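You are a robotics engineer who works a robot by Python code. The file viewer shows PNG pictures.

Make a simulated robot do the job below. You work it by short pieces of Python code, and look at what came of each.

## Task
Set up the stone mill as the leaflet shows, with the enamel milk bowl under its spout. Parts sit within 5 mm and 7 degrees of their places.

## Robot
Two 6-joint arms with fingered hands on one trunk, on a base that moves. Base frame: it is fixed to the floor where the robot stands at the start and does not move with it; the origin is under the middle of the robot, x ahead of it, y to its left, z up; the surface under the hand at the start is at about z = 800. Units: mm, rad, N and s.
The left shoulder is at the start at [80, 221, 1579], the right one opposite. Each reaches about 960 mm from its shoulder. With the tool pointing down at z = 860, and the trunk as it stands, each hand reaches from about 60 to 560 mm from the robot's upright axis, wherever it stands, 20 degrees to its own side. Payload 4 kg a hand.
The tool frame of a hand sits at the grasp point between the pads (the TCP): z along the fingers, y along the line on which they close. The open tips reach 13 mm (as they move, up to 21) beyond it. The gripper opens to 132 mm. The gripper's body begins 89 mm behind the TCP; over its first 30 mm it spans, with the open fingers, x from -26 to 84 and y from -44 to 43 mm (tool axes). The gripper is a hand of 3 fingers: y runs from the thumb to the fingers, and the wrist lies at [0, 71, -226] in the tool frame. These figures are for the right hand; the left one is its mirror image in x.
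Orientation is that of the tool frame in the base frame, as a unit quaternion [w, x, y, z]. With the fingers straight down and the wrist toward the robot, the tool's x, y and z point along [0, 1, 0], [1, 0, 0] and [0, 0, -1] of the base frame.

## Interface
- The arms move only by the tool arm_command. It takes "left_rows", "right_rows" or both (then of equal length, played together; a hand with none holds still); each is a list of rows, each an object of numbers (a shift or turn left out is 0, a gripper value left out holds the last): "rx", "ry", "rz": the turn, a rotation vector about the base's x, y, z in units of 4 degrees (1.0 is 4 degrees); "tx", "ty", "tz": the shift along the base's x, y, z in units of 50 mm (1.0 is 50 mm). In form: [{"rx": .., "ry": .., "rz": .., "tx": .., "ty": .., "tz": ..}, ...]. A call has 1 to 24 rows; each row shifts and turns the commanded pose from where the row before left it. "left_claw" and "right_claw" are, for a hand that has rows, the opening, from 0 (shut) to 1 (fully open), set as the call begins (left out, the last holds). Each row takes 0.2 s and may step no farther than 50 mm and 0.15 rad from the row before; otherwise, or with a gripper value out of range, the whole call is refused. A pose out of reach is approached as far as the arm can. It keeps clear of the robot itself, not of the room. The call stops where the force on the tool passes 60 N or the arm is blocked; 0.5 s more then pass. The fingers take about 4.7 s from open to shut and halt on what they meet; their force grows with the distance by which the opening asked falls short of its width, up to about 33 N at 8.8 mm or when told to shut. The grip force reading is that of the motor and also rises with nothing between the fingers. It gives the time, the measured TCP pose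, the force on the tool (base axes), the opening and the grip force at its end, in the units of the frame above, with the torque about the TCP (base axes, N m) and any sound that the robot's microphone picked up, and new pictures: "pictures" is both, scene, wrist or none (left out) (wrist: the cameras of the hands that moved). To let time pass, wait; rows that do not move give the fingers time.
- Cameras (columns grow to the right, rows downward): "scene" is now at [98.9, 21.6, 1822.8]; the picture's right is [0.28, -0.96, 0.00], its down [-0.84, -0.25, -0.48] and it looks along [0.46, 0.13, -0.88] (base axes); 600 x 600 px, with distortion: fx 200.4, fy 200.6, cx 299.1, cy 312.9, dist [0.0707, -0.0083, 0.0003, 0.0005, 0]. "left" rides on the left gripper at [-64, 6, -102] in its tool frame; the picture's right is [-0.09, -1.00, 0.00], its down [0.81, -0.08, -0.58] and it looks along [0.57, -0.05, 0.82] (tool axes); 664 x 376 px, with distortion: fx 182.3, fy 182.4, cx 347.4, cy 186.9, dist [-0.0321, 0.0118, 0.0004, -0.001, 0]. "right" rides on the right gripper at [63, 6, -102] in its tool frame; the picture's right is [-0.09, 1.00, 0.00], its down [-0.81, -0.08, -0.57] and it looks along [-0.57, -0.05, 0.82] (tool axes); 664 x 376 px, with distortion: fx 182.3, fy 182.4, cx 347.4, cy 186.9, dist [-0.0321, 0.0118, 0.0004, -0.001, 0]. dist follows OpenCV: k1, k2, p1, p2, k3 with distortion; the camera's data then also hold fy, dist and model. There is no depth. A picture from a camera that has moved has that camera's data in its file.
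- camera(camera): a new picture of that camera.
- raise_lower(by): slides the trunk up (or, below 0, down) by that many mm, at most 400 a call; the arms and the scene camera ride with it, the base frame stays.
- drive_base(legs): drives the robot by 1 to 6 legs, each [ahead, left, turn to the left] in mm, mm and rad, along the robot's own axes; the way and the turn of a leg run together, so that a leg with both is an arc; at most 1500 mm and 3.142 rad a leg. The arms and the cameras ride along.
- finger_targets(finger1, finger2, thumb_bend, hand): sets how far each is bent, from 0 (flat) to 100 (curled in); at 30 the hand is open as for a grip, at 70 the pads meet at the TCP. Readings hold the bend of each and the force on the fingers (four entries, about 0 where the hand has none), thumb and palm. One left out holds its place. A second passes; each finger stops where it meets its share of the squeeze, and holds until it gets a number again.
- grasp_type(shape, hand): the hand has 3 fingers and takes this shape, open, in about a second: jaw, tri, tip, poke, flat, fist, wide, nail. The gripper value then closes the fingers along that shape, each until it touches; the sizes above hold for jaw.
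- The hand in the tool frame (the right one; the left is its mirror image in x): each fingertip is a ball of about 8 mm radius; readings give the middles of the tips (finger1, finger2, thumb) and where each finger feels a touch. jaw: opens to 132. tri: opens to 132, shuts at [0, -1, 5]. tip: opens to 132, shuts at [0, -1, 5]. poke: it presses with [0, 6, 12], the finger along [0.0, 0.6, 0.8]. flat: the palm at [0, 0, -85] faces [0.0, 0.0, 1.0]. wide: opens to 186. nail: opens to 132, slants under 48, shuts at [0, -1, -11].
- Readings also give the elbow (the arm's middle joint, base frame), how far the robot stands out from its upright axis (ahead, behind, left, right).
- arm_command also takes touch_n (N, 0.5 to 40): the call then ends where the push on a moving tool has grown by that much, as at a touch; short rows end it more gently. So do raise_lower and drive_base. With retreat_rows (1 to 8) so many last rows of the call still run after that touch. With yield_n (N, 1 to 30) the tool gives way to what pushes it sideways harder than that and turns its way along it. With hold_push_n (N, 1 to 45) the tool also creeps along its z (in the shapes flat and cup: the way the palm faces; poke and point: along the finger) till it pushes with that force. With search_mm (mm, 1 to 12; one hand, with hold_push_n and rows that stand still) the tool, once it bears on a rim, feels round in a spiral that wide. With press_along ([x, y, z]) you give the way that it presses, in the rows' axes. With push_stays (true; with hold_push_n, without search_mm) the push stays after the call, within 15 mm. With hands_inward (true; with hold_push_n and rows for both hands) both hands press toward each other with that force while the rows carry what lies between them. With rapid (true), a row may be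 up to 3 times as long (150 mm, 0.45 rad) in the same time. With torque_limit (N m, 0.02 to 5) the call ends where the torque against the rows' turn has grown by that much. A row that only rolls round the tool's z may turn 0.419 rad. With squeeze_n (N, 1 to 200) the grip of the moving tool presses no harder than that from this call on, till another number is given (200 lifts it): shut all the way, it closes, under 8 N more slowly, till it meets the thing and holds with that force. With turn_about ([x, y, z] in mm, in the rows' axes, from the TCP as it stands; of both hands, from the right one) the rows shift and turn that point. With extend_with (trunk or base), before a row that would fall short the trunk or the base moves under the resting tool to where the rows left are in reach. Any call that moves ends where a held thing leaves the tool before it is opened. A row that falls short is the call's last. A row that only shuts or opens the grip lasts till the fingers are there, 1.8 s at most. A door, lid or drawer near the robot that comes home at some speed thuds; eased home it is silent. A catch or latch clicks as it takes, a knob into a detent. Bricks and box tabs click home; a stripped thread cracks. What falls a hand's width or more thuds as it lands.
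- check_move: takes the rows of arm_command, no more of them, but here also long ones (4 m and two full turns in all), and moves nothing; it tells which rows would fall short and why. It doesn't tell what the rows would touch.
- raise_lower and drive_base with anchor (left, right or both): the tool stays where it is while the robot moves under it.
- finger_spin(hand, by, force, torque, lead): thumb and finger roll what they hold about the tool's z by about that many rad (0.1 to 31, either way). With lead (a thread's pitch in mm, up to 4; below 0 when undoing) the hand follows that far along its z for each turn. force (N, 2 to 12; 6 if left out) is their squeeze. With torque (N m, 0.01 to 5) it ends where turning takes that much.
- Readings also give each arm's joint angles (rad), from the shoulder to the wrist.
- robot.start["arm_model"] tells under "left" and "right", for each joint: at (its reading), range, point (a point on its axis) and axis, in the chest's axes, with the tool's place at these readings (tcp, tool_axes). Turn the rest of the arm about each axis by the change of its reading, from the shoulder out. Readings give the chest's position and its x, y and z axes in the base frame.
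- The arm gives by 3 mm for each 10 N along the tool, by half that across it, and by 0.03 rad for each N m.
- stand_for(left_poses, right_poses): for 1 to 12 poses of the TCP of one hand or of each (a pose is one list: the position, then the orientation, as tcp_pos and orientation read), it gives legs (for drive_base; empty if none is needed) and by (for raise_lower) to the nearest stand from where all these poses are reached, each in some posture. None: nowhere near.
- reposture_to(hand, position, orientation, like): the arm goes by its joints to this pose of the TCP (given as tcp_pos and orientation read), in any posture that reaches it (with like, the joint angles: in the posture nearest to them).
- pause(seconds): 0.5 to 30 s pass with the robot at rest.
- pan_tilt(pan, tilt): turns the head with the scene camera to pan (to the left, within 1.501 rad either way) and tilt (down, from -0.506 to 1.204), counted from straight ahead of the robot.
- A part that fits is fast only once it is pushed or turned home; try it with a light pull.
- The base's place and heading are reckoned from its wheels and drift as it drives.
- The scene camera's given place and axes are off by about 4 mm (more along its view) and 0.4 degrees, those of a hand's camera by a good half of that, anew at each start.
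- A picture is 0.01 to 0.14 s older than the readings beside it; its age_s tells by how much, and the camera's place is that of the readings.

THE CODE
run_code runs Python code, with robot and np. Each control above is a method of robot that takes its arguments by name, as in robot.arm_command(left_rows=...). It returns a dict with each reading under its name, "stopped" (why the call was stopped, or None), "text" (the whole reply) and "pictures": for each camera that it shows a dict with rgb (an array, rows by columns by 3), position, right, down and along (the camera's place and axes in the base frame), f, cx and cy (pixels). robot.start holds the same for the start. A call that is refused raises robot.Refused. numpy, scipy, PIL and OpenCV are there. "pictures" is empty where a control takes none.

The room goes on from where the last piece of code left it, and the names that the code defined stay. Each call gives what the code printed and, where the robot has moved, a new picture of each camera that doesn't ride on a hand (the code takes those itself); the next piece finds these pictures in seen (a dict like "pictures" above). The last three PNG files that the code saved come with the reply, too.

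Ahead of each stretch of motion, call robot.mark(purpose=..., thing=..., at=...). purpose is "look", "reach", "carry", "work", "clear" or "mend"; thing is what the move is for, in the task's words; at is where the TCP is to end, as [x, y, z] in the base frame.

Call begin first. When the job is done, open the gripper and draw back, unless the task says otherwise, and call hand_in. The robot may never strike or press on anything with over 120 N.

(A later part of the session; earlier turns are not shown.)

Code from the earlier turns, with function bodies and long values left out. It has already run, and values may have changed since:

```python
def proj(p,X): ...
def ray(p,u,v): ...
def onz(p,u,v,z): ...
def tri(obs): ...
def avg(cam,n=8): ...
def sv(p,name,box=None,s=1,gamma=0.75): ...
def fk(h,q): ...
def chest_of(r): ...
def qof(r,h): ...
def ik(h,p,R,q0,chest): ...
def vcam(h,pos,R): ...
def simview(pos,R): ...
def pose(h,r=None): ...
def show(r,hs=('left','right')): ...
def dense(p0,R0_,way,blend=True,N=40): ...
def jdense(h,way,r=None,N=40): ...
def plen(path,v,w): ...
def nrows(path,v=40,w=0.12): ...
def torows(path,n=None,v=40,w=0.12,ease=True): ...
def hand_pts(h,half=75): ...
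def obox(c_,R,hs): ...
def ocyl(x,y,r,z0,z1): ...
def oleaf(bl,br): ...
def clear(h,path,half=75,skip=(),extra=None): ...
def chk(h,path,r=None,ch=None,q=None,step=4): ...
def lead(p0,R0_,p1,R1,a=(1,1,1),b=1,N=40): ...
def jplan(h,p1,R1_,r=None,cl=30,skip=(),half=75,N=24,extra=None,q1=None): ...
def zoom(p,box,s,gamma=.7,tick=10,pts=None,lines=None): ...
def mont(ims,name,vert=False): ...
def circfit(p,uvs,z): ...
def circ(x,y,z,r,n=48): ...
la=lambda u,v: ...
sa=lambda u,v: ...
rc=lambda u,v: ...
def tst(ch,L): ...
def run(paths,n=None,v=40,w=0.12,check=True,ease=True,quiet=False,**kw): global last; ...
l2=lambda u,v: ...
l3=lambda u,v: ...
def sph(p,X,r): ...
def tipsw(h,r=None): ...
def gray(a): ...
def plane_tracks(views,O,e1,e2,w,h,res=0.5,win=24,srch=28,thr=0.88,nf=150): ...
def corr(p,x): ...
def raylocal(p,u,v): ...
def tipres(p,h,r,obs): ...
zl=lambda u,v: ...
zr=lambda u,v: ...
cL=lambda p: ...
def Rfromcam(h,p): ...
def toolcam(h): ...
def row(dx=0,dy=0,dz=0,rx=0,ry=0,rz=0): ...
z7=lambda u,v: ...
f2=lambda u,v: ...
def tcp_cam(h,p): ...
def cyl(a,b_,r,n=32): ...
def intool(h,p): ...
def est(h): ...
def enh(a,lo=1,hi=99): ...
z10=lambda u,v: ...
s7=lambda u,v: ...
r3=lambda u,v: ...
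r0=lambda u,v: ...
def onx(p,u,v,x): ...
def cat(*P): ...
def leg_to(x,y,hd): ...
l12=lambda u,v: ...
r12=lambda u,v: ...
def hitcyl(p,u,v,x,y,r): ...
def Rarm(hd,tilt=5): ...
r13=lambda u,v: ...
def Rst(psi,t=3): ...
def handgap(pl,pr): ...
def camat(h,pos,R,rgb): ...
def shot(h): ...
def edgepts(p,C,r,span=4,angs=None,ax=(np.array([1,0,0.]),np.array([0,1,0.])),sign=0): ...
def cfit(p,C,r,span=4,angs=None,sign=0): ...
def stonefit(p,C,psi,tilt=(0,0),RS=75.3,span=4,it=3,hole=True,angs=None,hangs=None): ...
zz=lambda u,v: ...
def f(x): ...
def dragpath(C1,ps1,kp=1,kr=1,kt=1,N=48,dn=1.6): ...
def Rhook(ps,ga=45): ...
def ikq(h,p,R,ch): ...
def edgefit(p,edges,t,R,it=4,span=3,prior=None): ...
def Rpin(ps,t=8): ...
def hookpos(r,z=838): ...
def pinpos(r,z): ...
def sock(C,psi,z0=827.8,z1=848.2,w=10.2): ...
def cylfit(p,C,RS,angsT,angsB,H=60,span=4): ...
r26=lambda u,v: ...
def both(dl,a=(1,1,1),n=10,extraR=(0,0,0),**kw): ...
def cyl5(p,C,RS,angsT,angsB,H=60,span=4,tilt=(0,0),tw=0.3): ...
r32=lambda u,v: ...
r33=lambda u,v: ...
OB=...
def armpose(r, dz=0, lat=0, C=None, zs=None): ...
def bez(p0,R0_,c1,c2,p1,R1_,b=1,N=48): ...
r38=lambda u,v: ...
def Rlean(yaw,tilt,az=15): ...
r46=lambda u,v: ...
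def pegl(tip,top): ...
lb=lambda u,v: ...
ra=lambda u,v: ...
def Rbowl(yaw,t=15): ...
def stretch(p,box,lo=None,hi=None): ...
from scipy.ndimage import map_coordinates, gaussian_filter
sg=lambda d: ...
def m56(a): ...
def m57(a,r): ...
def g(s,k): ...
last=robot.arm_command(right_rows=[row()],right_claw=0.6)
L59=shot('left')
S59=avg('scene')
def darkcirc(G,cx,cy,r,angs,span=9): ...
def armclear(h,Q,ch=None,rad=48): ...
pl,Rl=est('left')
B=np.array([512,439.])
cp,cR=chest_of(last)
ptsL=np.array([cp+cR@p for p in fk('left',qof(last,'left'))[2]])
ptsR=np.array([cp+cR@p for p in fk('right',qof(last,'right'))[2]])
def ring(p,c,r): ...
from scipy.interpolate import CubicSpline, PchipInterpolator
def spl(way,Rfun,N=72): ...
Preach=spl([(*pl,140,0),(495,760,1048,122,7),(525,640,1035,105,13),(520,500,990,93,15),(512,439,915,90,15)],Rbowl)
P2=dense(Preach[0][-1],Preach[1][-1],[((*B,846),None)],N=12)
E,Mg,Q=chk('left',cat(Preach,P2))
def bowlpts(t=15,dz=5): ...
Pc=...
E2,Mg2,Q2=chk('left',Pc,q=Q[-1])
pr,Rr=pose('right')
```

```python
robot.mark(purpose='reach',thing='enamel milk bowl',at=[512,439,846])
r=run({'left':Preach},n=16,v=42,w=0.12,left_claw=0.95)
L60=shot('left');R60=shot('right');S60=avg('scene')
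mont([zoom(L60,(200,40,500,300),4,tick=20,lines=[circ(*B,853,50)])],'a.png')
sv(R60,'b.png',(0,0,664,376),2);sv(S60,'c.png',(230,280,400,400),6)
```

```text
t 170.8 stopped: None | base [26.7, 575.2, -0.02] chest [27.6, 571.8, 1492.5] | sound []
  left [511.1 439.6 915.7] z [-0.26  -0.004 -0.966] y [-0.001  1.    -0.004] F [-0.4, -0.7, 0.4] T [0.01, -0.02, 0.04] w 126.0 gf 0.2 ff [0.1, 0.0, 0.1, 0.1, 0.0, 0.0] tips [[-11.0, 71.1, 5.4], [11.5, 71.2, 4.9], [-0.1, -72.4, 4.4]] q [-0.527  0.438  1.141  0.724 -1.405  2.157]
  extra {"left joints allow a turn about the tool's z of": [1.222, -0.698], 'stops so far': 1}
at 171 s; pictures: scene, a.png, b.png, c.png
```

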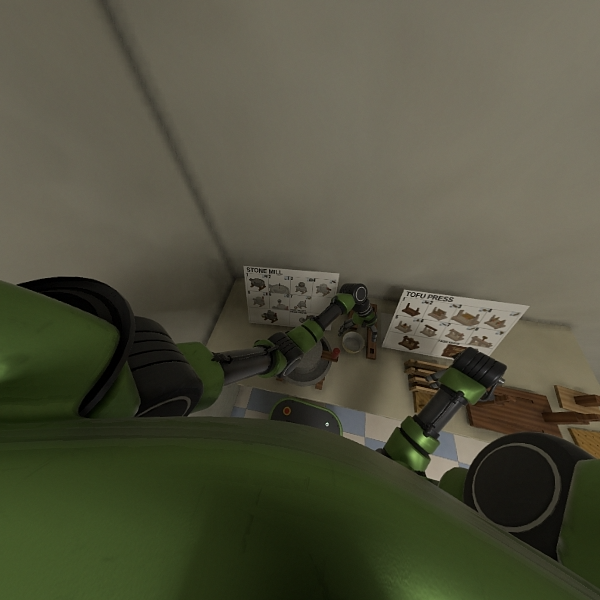

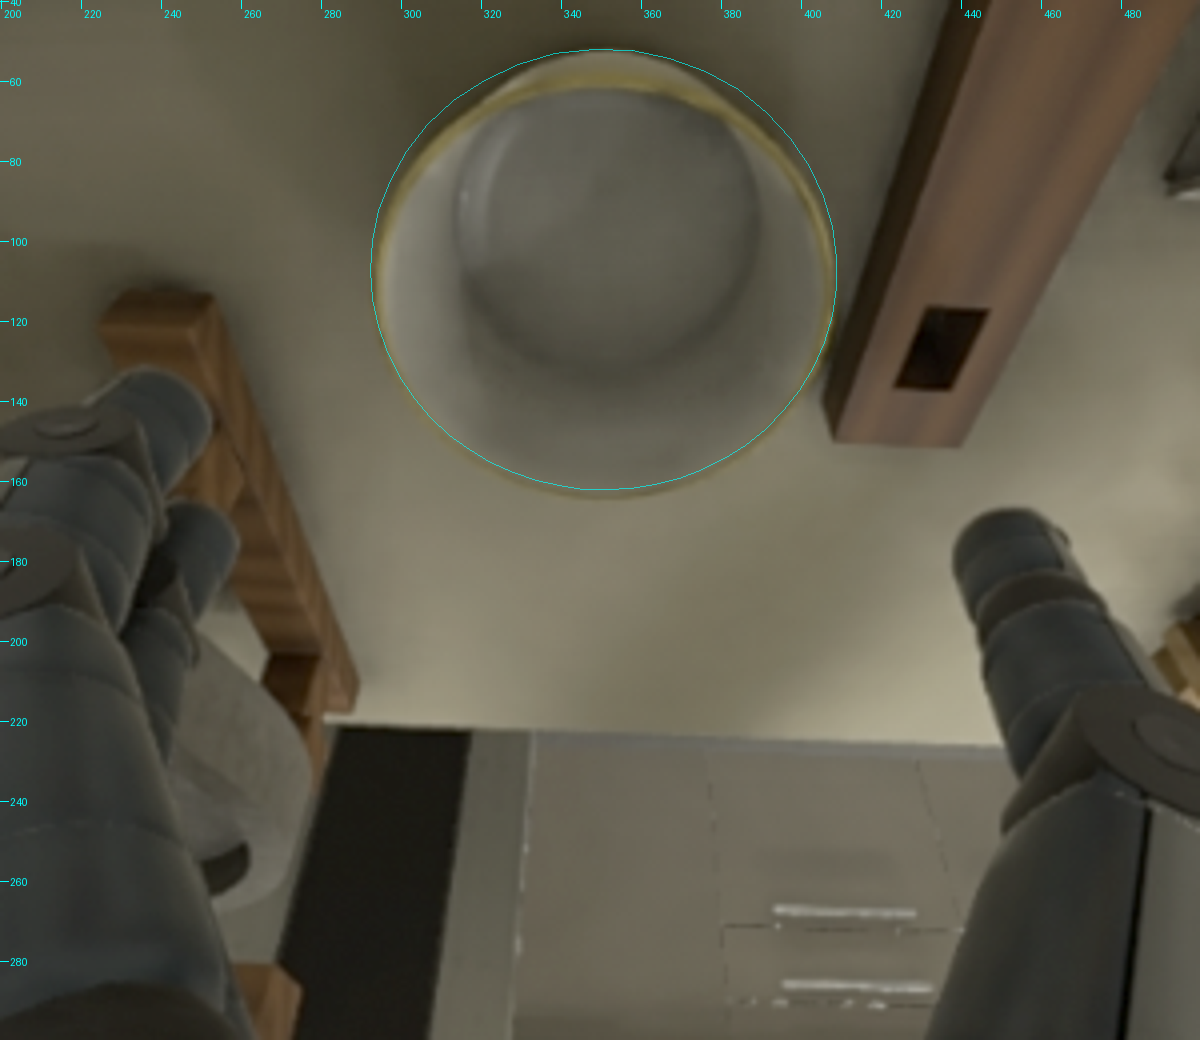

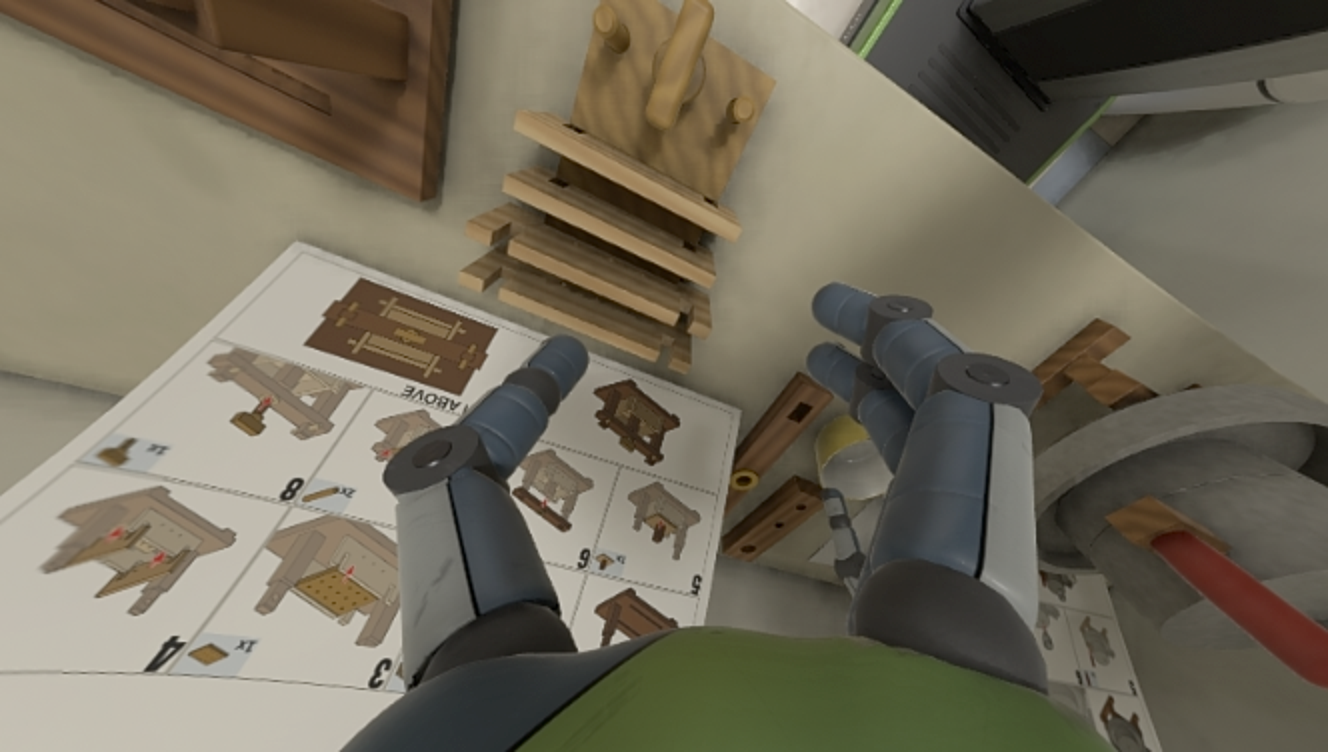

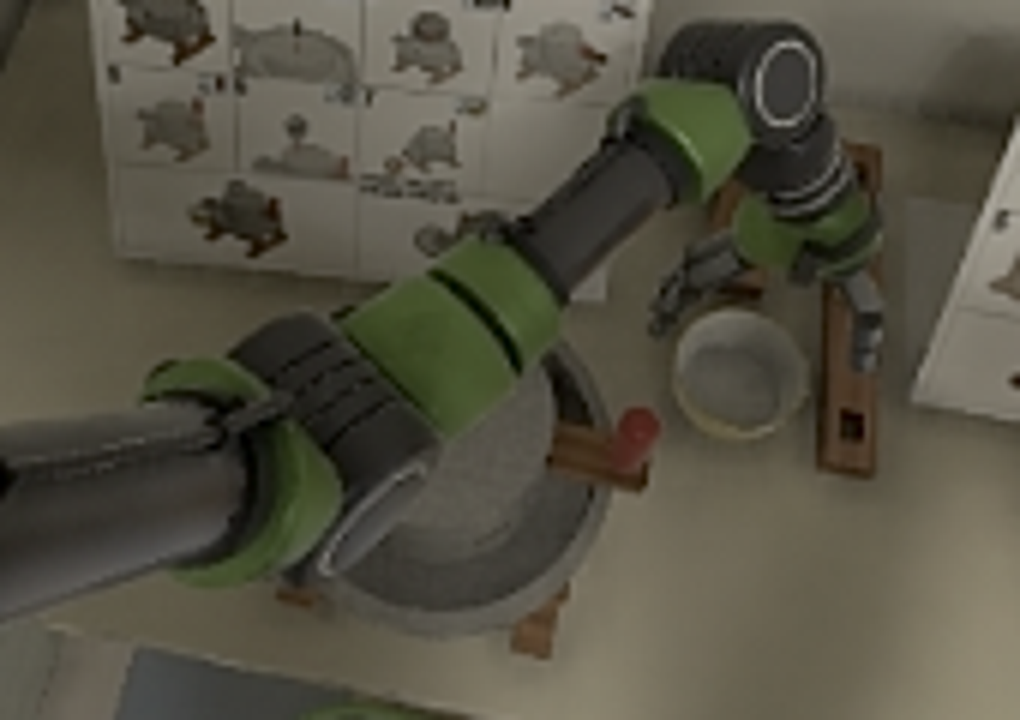

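```python
def yellowrim(p,C,r,span=7,angs=np.r_[0:360:5]):
    a=p['rgb'].astype(float);Y=gaussian_filter((a[...,0]+a[...,1])/2-a[...,2]*1.2,0.5);out=[]
    for t in np.radians(angs):
        rr=np.arange(r-span,r+span,.1);X=np.c_[C[0]+rr*np.cos(t),C[1]+rr*np.sin(t),np.full(len(rr),C[2])];uv=proj(p,X)
        if not np.isfinite(uv).all(): continue
        v=map_coordinates(Y,[uv[:,1],uv[:,0]],order=3);k=v.argmax()
        if 3<k<len(rr)-4 and v[k]-np.median(v)>3: out.append(uv[k])
    return np.array(out)
uvL=yellowrim(L60,[509,439,853],48)
print(len(uvL))
for z in (845,848,851,854,857):
    print(z,circfit(L60,uvL,z))
mont([zoom(R60,(400,200,455,255),16,tick=5)],'a.png')
```

```text
72
845 (array([503.681, 438.422,  51.969]), np.float64(0.36999950307636453))
848 (array([505.472, 438.566,  50.966]), np.float64(0.36285580847314947))
851 (array([507.262, 438.711,  49.962]), np.float64(0.35571211386544377))
854 (array([509.053, 438.856,  48.959]), np.float64(0.3485684192043408))
857 (array([510.844, 439.   ,  47.956]), np.float64(0.34142472461572027))
at 171 s; pictures: a.png
```

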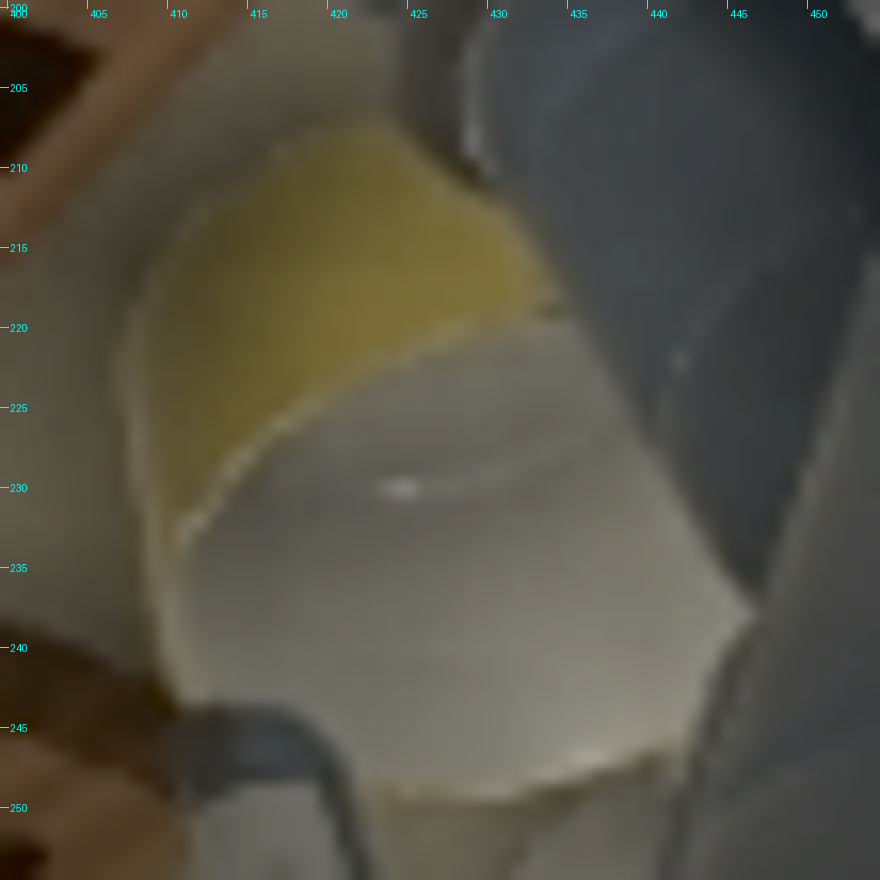

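```python
uvR=[(411.5,232.5),(414.3,228.5),(417.2,226),(421.5,223.4),(426,221.5),(429,220.2),(433,219.6),(425,249.3),(430.5,249.3),(436.5,247.6),(441,246.3)]
for z in (848,851,854,857,860):
    print(z,circfit(L60,uvL,z)[0],circfit(R60,uvR,z))
print(est('left'))
```

```text
848 [505.472 438.566  50.966] (array([511.982, 444.685,  49.71 ]), np.float64(0.864550138779066))
851 [507.262 438.711  49.962] (array([509.956, 441.042,  49.143]), np.float64(0.8546892509878248))
854 [509.053 438.856  48.959] (array([507.929, 437.399,  48.576]), np.float64(0.8448283628473021))
857 [510.844 439.     47.956] (array([505.903, 433.756,  48.009]), np.float64(0.8349674749624043))
860 [512.634 439.145  46.952] (array([503.876, 430.113,  47.442]), np.float64(0.8251065868704757))
(array([510.296, 439.212, 915.494]), array([[-0.966, -0.001, -0.259],
       [ 0.   ,  1.   , -0.004],
       [ 0.26 , -0.004, -0.966]]))
at 171 s; pictures: none, as the robot has not moved
```

```python
B=np.array([508.5,438.8]);pl,Rl=est('left')
tgt=np.array([509.8,438.8,846.5])
robot.mark(purpose='reach',thing='enamel milk bowl',at=tgt.round().tolist())
P=dense(pl,Rl,[(tgt,Rbowl(90,15))])
r=run({'left':P},n=5,left_claw=0.9)
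assert r['stopped'] is None and np.linalg.norm(r['left_contact_force'])<3
last=robot.arm_command(left_rows=[row()],left_claw=0.55,squeeze_n=12);show(last,('left',))
L61=shot('left');S61=avg('scene')
uv=yellowrim(L61,[*B,853],49.3);print(len(uv),circfit(L61,uv,853),est('left')[0])
mont([zoom(L61,(200,60,500,320),4,tick=20,lines=[circ(*B,853,49.3)])],'a.png')
```

```text
t 172.2 stopped: None | base [26.7, 575.2, -0.02] chest [27.7, 571.6, 1492.6] | sound []
  left [510.3 439.8 848. ] z [-0.262 -0.004 -0.965] y [-0.001  1.    -0.004] F [-0.7, -0.5, 0.0] T [0.01, -0.01, 0.0] w 118.6 gf 0.2 ff [0.1, 0.0, 0.1, 0.0, 0.1, 0.0] tips [[-12.0, 66.7, 6.1], [11.7, 66.8, 5.7], [0.2, -67.9, 3.2]] q [-0.527  0.494  0.848  0.766 -1.23   1.991]
  extra {"left joints allow a turn about the tool's z of": [0.524, -0.698], 'stops so far': 1}
t 173.6 stopped: None | base [26.7, 575.2, -0.02] chest [27.8, 571.7, 1492.5] | sound []
  left [510.3 440.  847.5] z [-0.26  -0.004 -0.966] y [-0.001  1.    -0.004] F [0.2, -0.7, -0.1] T [-0.01, 0.0, -0.01] w 88.1 gf 12.6 ff [5.4, 7.0, 0.0, 0.0, 12.3, 0.0] tips [[-12.4, 52.9, 4.9], [11.1, 53.7, 5.1], [0.2, -51.8, 4.1]] q [-0.527  0.492  0.848  0.766 -1.229  1.991]
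  extra {'left_mean force': [-0.08, -0.22, 0.04], 'left_touch': [[-11.3, 47.6, 4.4], [8.1, 50.8, 2.0], [0.1, -47.5, -4.4]], 'right_mean force': [0.14, -0.17, -0.14], "left joints allow a turn about the tool's z of": [0.524, -0.698], 'stops so far': 1}
69 (array([507.222, 440.078,  50.312]), np.float64(1.3678866449891203)) [509.189 439.091 846.849]
at 174 s; pictures: scene, a.png
```

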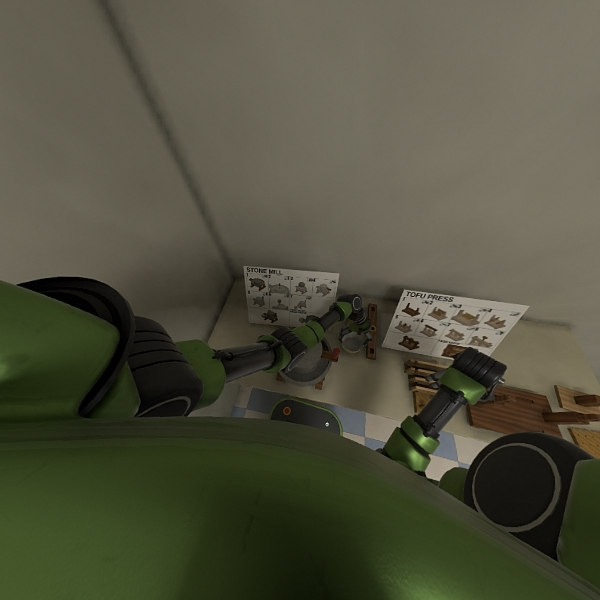

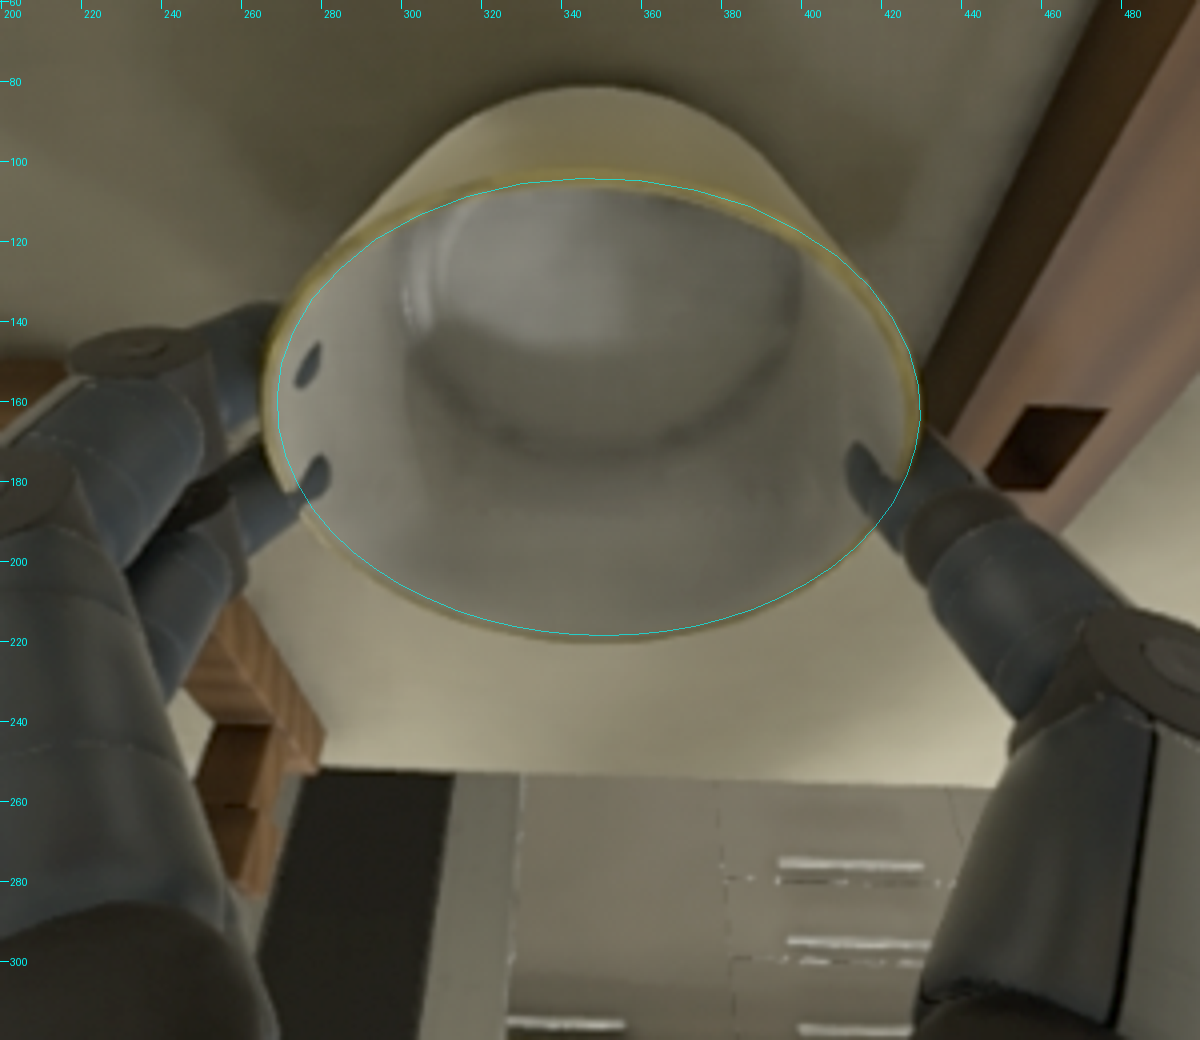

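```python
pg,Rg=est('left')
zf=min(np.arange(850,860,.25),key=lambda z:abs(circfit(L61,uv,z)[0][2]-49.3));cf=circfit(L61,uv,zf)[0];print(zf,cf)
BT=Rg.T@(np.r_[cf[:2],zf]-pg);BN=Rg.T@np.array([0,0,1.]);print('bowl rim centre in tool',BT);ZG=pg[2];uv61=uv
head=93;MC=np.array([370.5,647.6]);u_=np.array([np.cos(np.radians(head)),np.sin(np.radians(head))]);BTGT=MC+177.5*u_;print(BTGT)
robot.mark(purpose='carry',thing='enamel milk bowl',at=[361,826,847])
P=dense(pg,Rg,[(pg+[2,2,55],None)])
r=run({'left':P},n=4)
L62=shot('left');p2,R2=est('left');c2=p2+R2@BT;uv=yellowrim(L62,c2,49.3);cf=circfit(L62,uv,c2[2]);print(len(uv),cf,c2)
ok=r['stopped'] is None and abs(r['left_grip_width']-88)<3 and np.linalg.norm(cf[0][:2]-c2[:2])<2.5
if ok:
    pre=BTGT+u_*62
    Pc=spl([(*p2,90,15),(522,520,972,97,15),(524,660,1000,118,15),(484,820,985,148,15),(408,897,935,172,15),(*pre,878,183,15)],Rbowl)
    E2,Mg2,Q2=chk('left',Pc);cl=clear('left',Pc,half=54,skip=('bowl',),extra=bowlpts(dz=7));print(E2.max(),Mg2.min(),cl,armclear('left',Q2,rad=40),nrows(Pc,38,.11))
    assert min(v[0] for v in cl.values())>12
    r=run({'left':Pc},v=38,w=0.11)
L63=shot('left');S63=avg('scene')
p2,R2=est('left');c2=p2+R2@BT;uv=yellowrim(L63,c2,49.3);cf=circfit(L63,uv,c2[2]);print(len(uv),cf,c2)
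mont([zoom(L63,(180,40,520,340),4,tick=20,lines=[circ(*c2,49.3),circ(*MC,920,120)])],'a.png');sv(S63,'c.png',(200,280,400,420),6)
```

```text
854.5 [508.901 440.186  49.353]
bowl rim centre in tool [ 2.265  1.068 -7.318]
[361.21  824.857]
t 174.9 stopped: None | base [26.7, 575.2, -0.02] chest [27.8, 571.6, 1492.5] | sound []
  left [513.3 442.3 901. ] z [-0.258  0.004 -0.966] y [0.004 1.    0.003] F [-0.7, -0.5, -1.0] T [0.0, -0.02, 0.0] w 88.1 gf 12.5 ff [5.6, 7.0, 0.0, 0.0, 12.7, 0.0] tips [[-12.4, 52.9, 4.9], [11.1, 53.7, 5.1], [0.2, -51.8, 4.1]] q [-0.524  0.452  1.08   0.724 -1.381  2.119]
  extra {'left_touch': [[-11.0, 47.2, 4.3], [9.2, 50.7, 2.3], [0.7, -46.8, -3.6]], "left joints allow a turn about the tool's z of": [1.047, -0.698], 'stops so far': 1}
68 (array([511.847, 443.024,  49.46 ]), np.float64(4.813273520848838)) [511.866 442.542 908.696]
0.0 0.34 {'leafM': (52, 's0.50', 'pt37'), 'millbase': (24, 's0.25', 'pt28'), 'stone': (31, 's0.39', 'pt13'), 'table': (33, 's1.00', 'pt26'), 'beam': (38, 's0.00', 'pt34'), 'spout': (16, 's1.00', 'pt14')} {'peg': 73, 'hopper': 52} 19
t 179.9 stopped: None | base [26.7, 575.2, -0.02] chest [26.0, 573.9, 1492.9] | sound []
  left [358.3 888.2 879.2] z [ 0.006 -0.258 -0.966] y [-0.999 -0.048  0.006] F [-1.2, 0.6, -0.8] T [-0.04, 0.0, 0.02] w 88.1 gf 11.8 ff [5.6, 7.0, 0.0, 0.1, 12.4, 0.0] tips [[-12.4, 52.9, 4.9], [11.1, 53.7, 5.1], [0.2, -51.8, 4.1]] q [ 0.728 -0.403  1.983  0.63  -1.178  2.454]
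  extra {'left_touch': [[-11.2, 47.3, 4.2], [8.5, 50.3, 1.6], [-0.6, -46.9, -4.0]], "left joints allow a turn about the tool's z of": [1.222, 0.0], 'stops so far': 1}
63 (array([357.217, 885.426,  49.834]), np.float64(2.042684091318897)) [357.505 886.055 886.178]
at 180 s; pictures: scene, a.png, c.png
```

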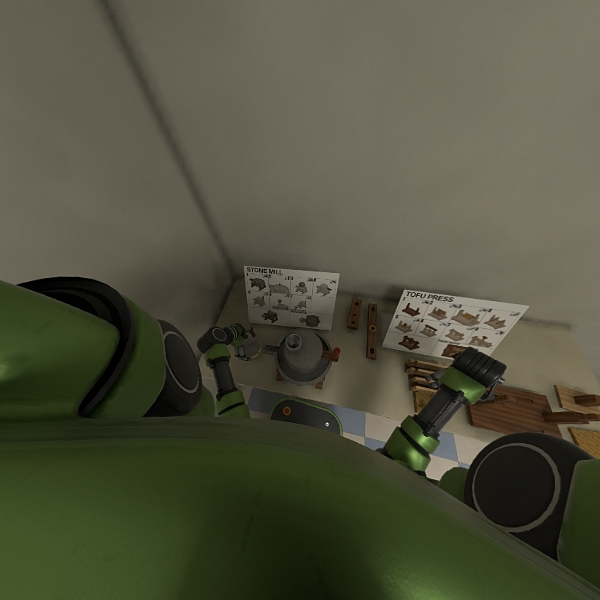

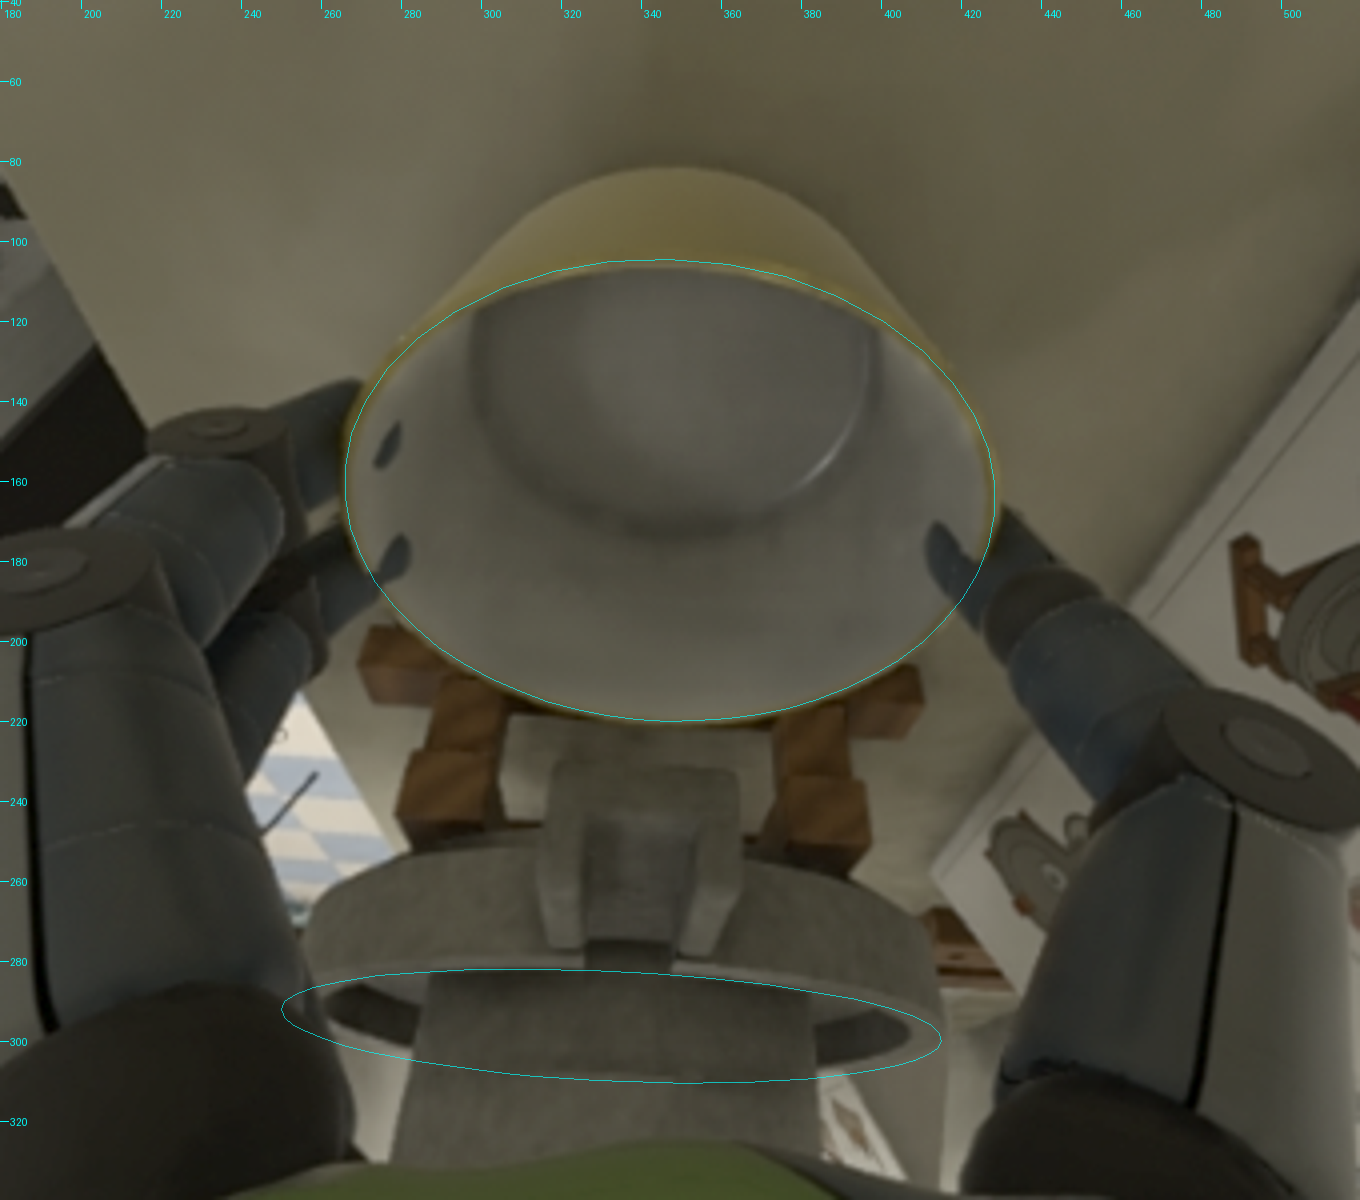

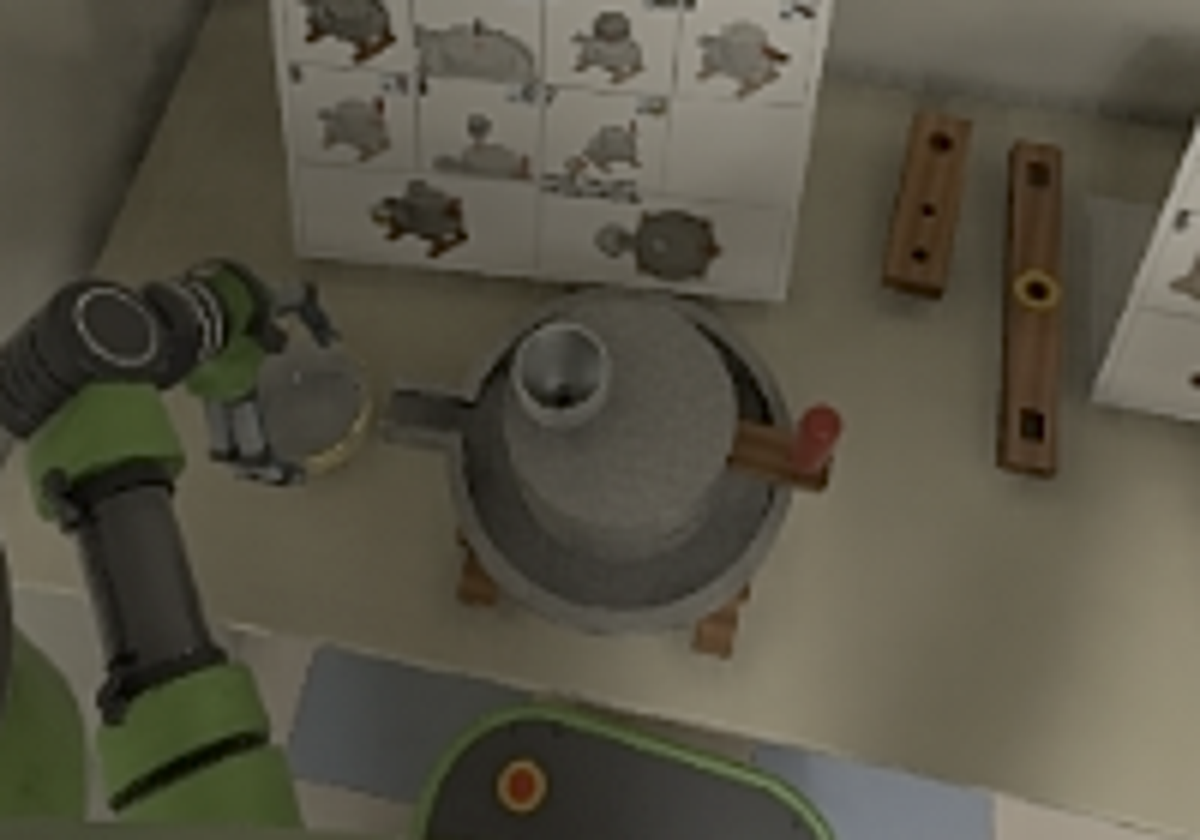

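```python
b1=(322,145,382,205);b2=(305,222,375,288)
mont([zoom(stretch(L59,b1),b1,11,gamma=1,tick=5),zoom(stretch(L63,b2,20,75),b2,10,gamma=1,tick=5)],'a.png')
b3=(245,185,425,335)
mont([zoom(stretch(L63,b3,10,100),b3,7,gamma=1,tick=10)],'b.png')
```

```text
at 180 s; pictures: a.png, b.png
```

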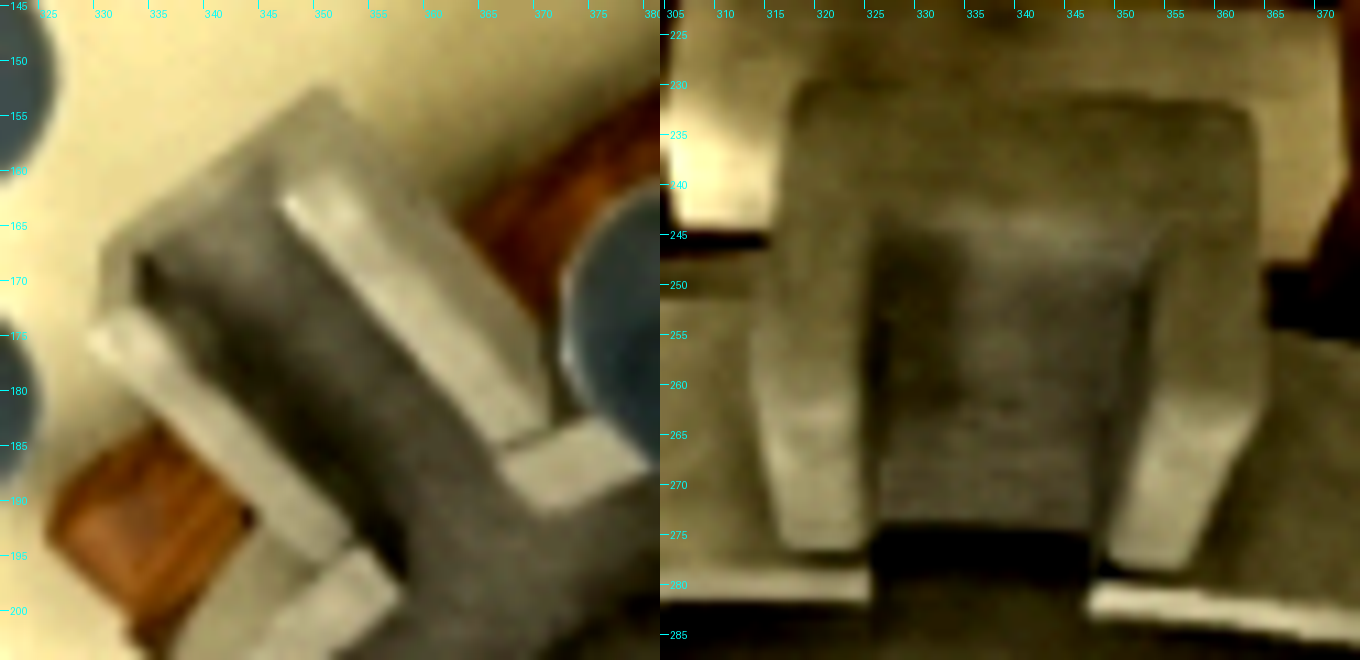

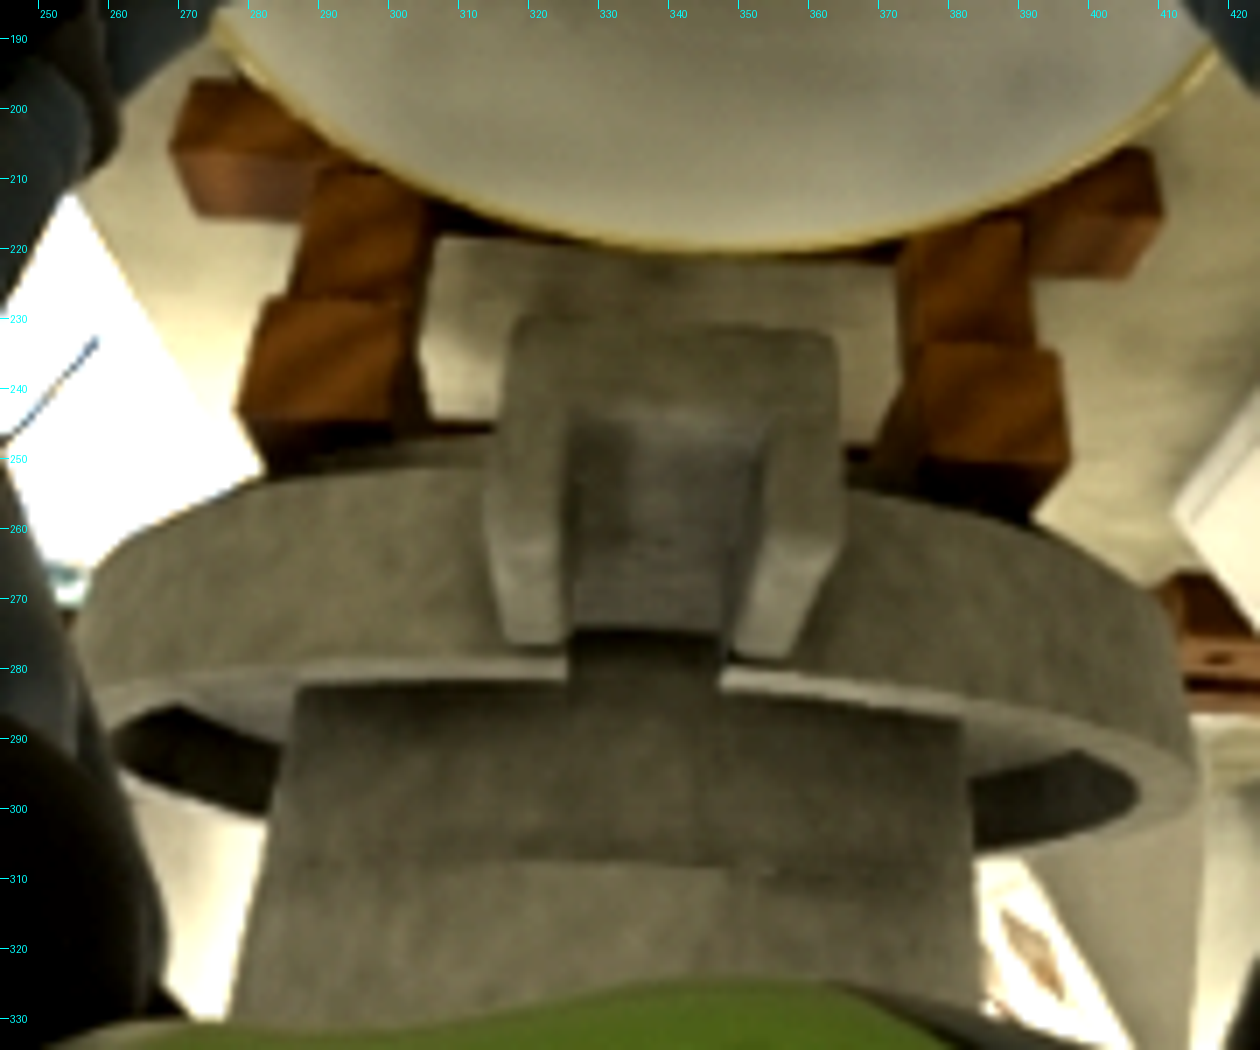

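```python
CP={'b+':((350.8,152.0),(363.8,232.3)),'b-':((330.6,166.8),(317.8,229.4)),'to-':((329.2,175.5),(313.5,261.2)),'ti-':((333.8,172.2),(324.3,261.6)),'ti+':((346.6,162.6),(353.6,262.5)),'to+':((351.4,159.2),(365,262.8)),
'go-':((353.8,193.8),(325.6,278.5)),'gi-':((358,198.7),(325.7,281.7)),'go+':((366.3,186.2),(347.8,280)),'gi+':((371,191.3),(347,283))}
X3={}
for k,(a,b_) in CP.items():
    X3[k],e=tri([(L59,*a),(L63,*b_)]);print(k,X3[k].round(1),e)
# stone axis from its silhouette in L63
def az(p,u,v): d=ray(p,u,v);return np.arctan2(d[1],d[0])
a1=np.mean([az(L63,*q) for q in [(286.6,284),(283,302),(277.5,329)]]);a2=np.mean([az(L63,*q) for q in [(382.3,290),(383.5,308),(384.8,328)]])
dd=75/np.sin(abs(a1-a2)/2);am=(a1+a2)/2;print('stone axis',L63['position'][:2]+dd*np.array([np.cos(am),np.sin(am)]),L63['position'])
print([np.degrees(az(L63,*q)).round(2) for q in [(286.6,284),(283,302),(277.5,329),(382.3,290),(383.5,308),(384.8,328)]])
print('rail',onz(L63,272,195.8,800),onz(L63,408.6,205.4,800))
```

```text
b+ [382.6 817.8 886.6] [array([ 0.1, -0.2]), array([-0.4,  0.2])]
b- [340.2 814.7 886.2] [array([-0.,  0.]), array([ 0., -0.])]
to- [340.7 815.5 915.2] [array([-0.1,  0.1]), array([ 0.3, -0.1])]
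ti- [349.6 816.  914.9] [array([-0.1,  0.2]), array([ 0.4, -0.2])]
ti+ [374.1 817.8 914.3] [array([-0.2,  0.3]), array([ 0.6, -0.3])]
to+ [383.2 818.5 914.3] [array([-0. ,  0.1]), array([ 0.1, -0.1])]
go- [352.7 766.6 916.5] [array([ 0., -0.]), array([-0.1,  0. ])]
gi- [353.2 754.7 917.1] [array([ 0.1, -0.1]), array([-0.2,  0.1])]
go+ [376.3 767.5 916.5] [array([-0.2,  0.3]), array([ 0.5, -0.2])]
gi+ [377.3 754.8 916.6] [array([-0.2,  0.3]), array([ 0.5, -0.2])]
stone axis [371.381 644.593] [348.571 971.893 963.745]
[np.float64(-99.31), np.float64(-99.23), np.float64(-99.15), np.float64(-72.75), np.float64(-72.8), np.float64(-72.85)]
rail [260.082 737.563 800.   ] [471.031 750.203 800.   ]
at 180 s; pictures: none, as the robot has not moved
```

```python
BTGT=np.array([361.3,824.0]);pl,Rl=est('left');Rf=Rbowl(183,15)
print('bowl axis',Rf@BN)
pf=np.r_[BTGT-(Rf@BT)[:2],ZG+5]
P=bez(pl,Rl,np.array([0,-8,-22]),np.array([-2,35,0]),pf,Rf)
cl=clear('left',P,half=54,skip=('bowl',),extra=bowlpts(dz=7));E,Mg,Q=chk('left',P);print(pf,cl,E.max(),armclear('left',Q,rad=40))
robot.mark(purpose='carry',thing='enamel milk bowl',at=[round(pf[0]),round(pf[1]),847])
r=run({'left':P},n=6)
L64=shot('left');p2,R2=est('left');c2=p2+R2@BT;uv=yellowrim(L64,c2,49.3,angs=np.r_[-40:220:4]);cf=circfit(L64,uv,c2[2]);print(len(uv),cf,c2)
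SPL=[[X3[k] for k in ('ti-','to-','b-','b+','to+','ti+')]]
mont([zoom(L64,(180,60,520,360),4,tick=20,lines=[circ(*c2,49.3)]+SPL)],'a.png')
```

```text
bowl axis [ 0.004 -0.001  1.   ]
[362.351 824.349 851.849] {'millbase': (7, 's1.00', 'pt14'), 'stone': (52, 's1.00', 'pt14'), 'table': (7, 's1.00', 'pt26'), 'spout': (11, 's1.00', 'pt4')} 0.0 {'spout': 69}
left hand would fall short: row 2, 3, 4, 5, 6 (row 2: the arm would meet the robot's body; short by 5.0 mm and 0.0 rad; no clear posture reaches the last pose from here; it does with the base 0.0 mm ahead and 100.0 to the left; it does with the tool turned by [-0.262, -0.017, 0.0] rad about the base axes; with extend_with the robot looks for a place from which the rows are in reach)
left fingertips at the last pose, as now bent (base frame): [[309.0, 833.0, 844.0], [309.0, 810.0, 850.0], [414.0, 827.0, 849.0]]
Traceback (most recent call last):
  File "code122", line 7, in <module>
    r=run({'left':P},n=6)
  File "code18", line 9, in run
    if not t.startswith('every row'): print(t);raise RuntimeError('reach')
                                               ^^^^^^^^^^^^^^^^^^^^^^^^^^^
RuntimeError: reach
at 180 s; pictures: scene
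```

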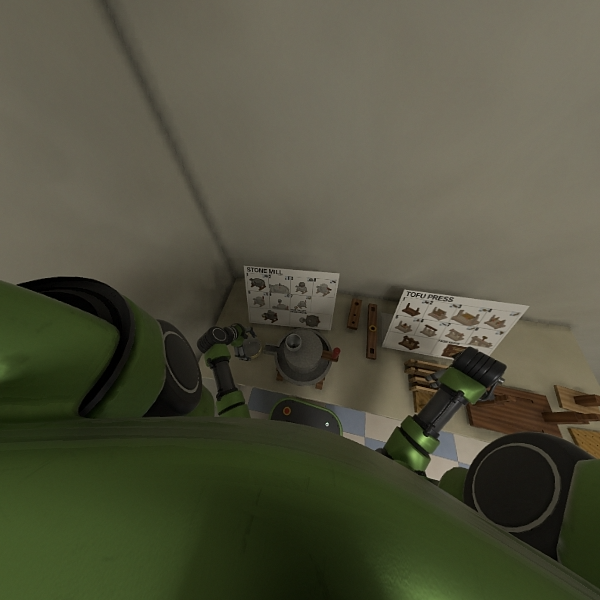

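```python
for yaw in (175,168,160,150,140):
    Rf=Rbowl(yaw,15);pf=np.r_[BTGT-(Rf@BT)[:2],ZG+5]
    P=bez(pl,Rl,np.array([0,-8,-22]),np.array([-2,35,0]),pf,Rf,b=0.7)
    rows=torows(P,6)+[row(dz=-4),row(dz=-4)]
    E,Mg,Q=chk('left',P)
    print(yaw,robot.check_move(left_rows=rows)['text'][:150].replace('\n',' '),Q[-1].round(2),clear('left',P,half=54,skip=('bowl',),extra=bowlpts(dz=7)),clear('left',([pf-[0,0,5]]*2,[Rf]*2),half=64,skip=('bowl',)))
```

```text
175 left hand would fall short: row 4, 5, 6 (row 4: the arm would meet the robot's body; short by 11.0 mm and 0.017 rad; the last pose is in reach with th [ 0.5  -0.44  1.92  0.63 -1.05  2.48] {'millbase': (7, 's1.00', 'pt14'), 'stone': (52, 's1.00', 'pt14'), 'table': (7, 's1.00', 'pt26'), 'spout': (12, 's1.00', 'pt4')} {'millbase': (51, 's0.00', 'pt2'), 'table': (30, 's0.00', 'pt0'), 'spout': (10, 's0.00', 'pt6')}
168 every row is in reach left fingertips at the last pose, as now bent (base frame): [[313.0, 846.0, 836.0], [307.0, 824.0, 842.0], [413.0, 813.0, 841.0] [ 0.51 -0.41  1.9   0.67 -1.13  2.36] {'millbase': (7, 's1.00', 'pt15'), 'stone': (52, 's1.00', 'pt15'), 'table': (7, 's1.00', 'pt26'), 'spout': (11, 's1.00', 'pt5')} {'millbase': (43, 's0.00', 'pt2'), 'table': (30, 's0.00', 'pt0'), 'spout': (10, 's0.00', 'pt6')}
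160 every row is in reach left fingertips at the last pose, as now bent (base frame): [[316.0, 853.0, 836.0], [307.0, 831.0, 842.0], [411.0, 806.0, 841.0] [ 0.52 -0.37  1.88  0.7  -1.24  2.25] {'millbase': (6, 's1.00', 'pt15'), 'stone': (51, 's1.00', 'pt15'), 'table': (7, 's1.00', 'pt26'), 'spout': (10, 's0.96', 'pt5')} {'millbase': (34, 's0.00', 'pt2'), 'table': (30, 's0.00', 'pt0'), 'spout': (9, 's0.00', 'pt6')}
150 every row is in reach left fingertips at the last pose, as now bent (base frame): [[321.0, 860.0, 836.0], [309.0, 840.0, 842.0], [407.0, 798.0, 841.0] [ 0.51 -0.33  1.85  0.73 -1.36  2.12] {'millbase': (7, 's1.00', 'pt15'), 'stone': (52, 's1.00', 'pt15'), 'table': (7, 's1.00', 'pt26'), 'spout': (8, 's0.90', 'pt5')} {'millbase': (22, 's0.00', 'pt2'), 'stone': (67, 's0.00', 'pt2'), 'table': (30, 's0.00', 'pt0'), 'spout': (8, 's0.00', 'pt6')}
140 every row is in reach left fingertips at the last pose, as now bent (base frame): [[328.0, 866.0, 836.0], [313.0, 849.0, 842.0], [401.0, 790.0, 841.0] [ 0.5  -0.29  1.81  0.74 -1.47  2.01] {'millbase': (6, 's1.00', 'pt16'), 'stone': (51, 's1.00', 'pt16'), 'table': (7, 's1.00', 'pt26'), 'spout': (5, 's0.96', 'pt5')} {'millbase': (12, 's0.00', 'pt2'), 'stone': (57, 's0.00', 'pt2'), 'table': (30, 's0.00', 'pt0'), 'spout': (6, 's0.00', 'pt6')}
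at 180 s; pictures: scene
```

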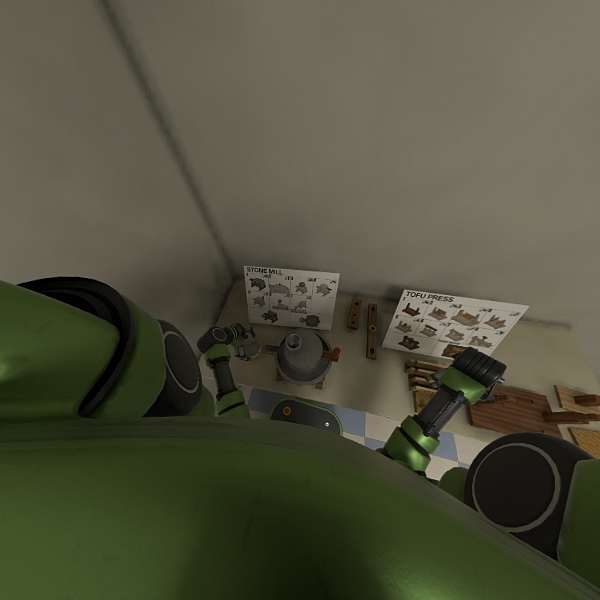

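```python
Rf=Rbowl(163,15);pf=np.r_[BTGT-(Rf@BT)[:2],ZG+5]
P=bez(pl,Rl,np.array([0,-8,-22]),np.array([-2,35,0]),pf,Rf,b=0.7)
robot.mark(purpose='carry',thing='enamel milk bowl',at=[round(pf[0]),round(pf[1]),847])
r=run({'left':P},n=7)
L64=shot('left');p2,R2=est('left');c2=p2+R2@BT;uv=yellowrim(L64,c2,49.3,angs=np.r_[-40:220:4]);cf=circfit(L64,uv,c2[2]);print(len(uv),cf,c2)
SPL=[[X3[k] for k in ('ti-','to-','b-','b+','to+','ti+')]]
mont([zoom(L64,(180,60,520,360),4,tick=20,lines=[circ(*c2,49.3)]+SPL)],'a.png')
```

```text
t 181.7 stopped: None | base [26.7, 575.2, -0.02] chest [26.0, 573.8, 1492.9] | sound []
  left [362.1 825.  852.4] z [-0.074 -0.25  -0.965] y [-0.957  0.289 -0.002] F [-0.2, 0.2, -1.0] T [0.01, 0.03, -0.01] w 88.0 gf 11.8 ff [5.6, 7.0, 0.0, 0.1, 12.5, 0.1] tips [[-12.4, 52.9, 4.9], [11.1, 53.7, 5.1], [0.2, -51.8, 4.1]] q [ 0.524 -0.398  1.897  0.698 -1.201  2.281]
  extra {'left_touch': [[-10.8, 47.1, 3.9], [9.0, 50.0, 2.4], [-0.4, -47.5, -3.6]], "left joints allow a turn about the tool's z of": [1.222, 0.0], 'stops so far': 1}
59 (array([359.977, 824.105,  49.755]), np.float64(5.058183541764244)) [360.588 824.337 859.399]
at 182 s; pictures: scene, a.png
```

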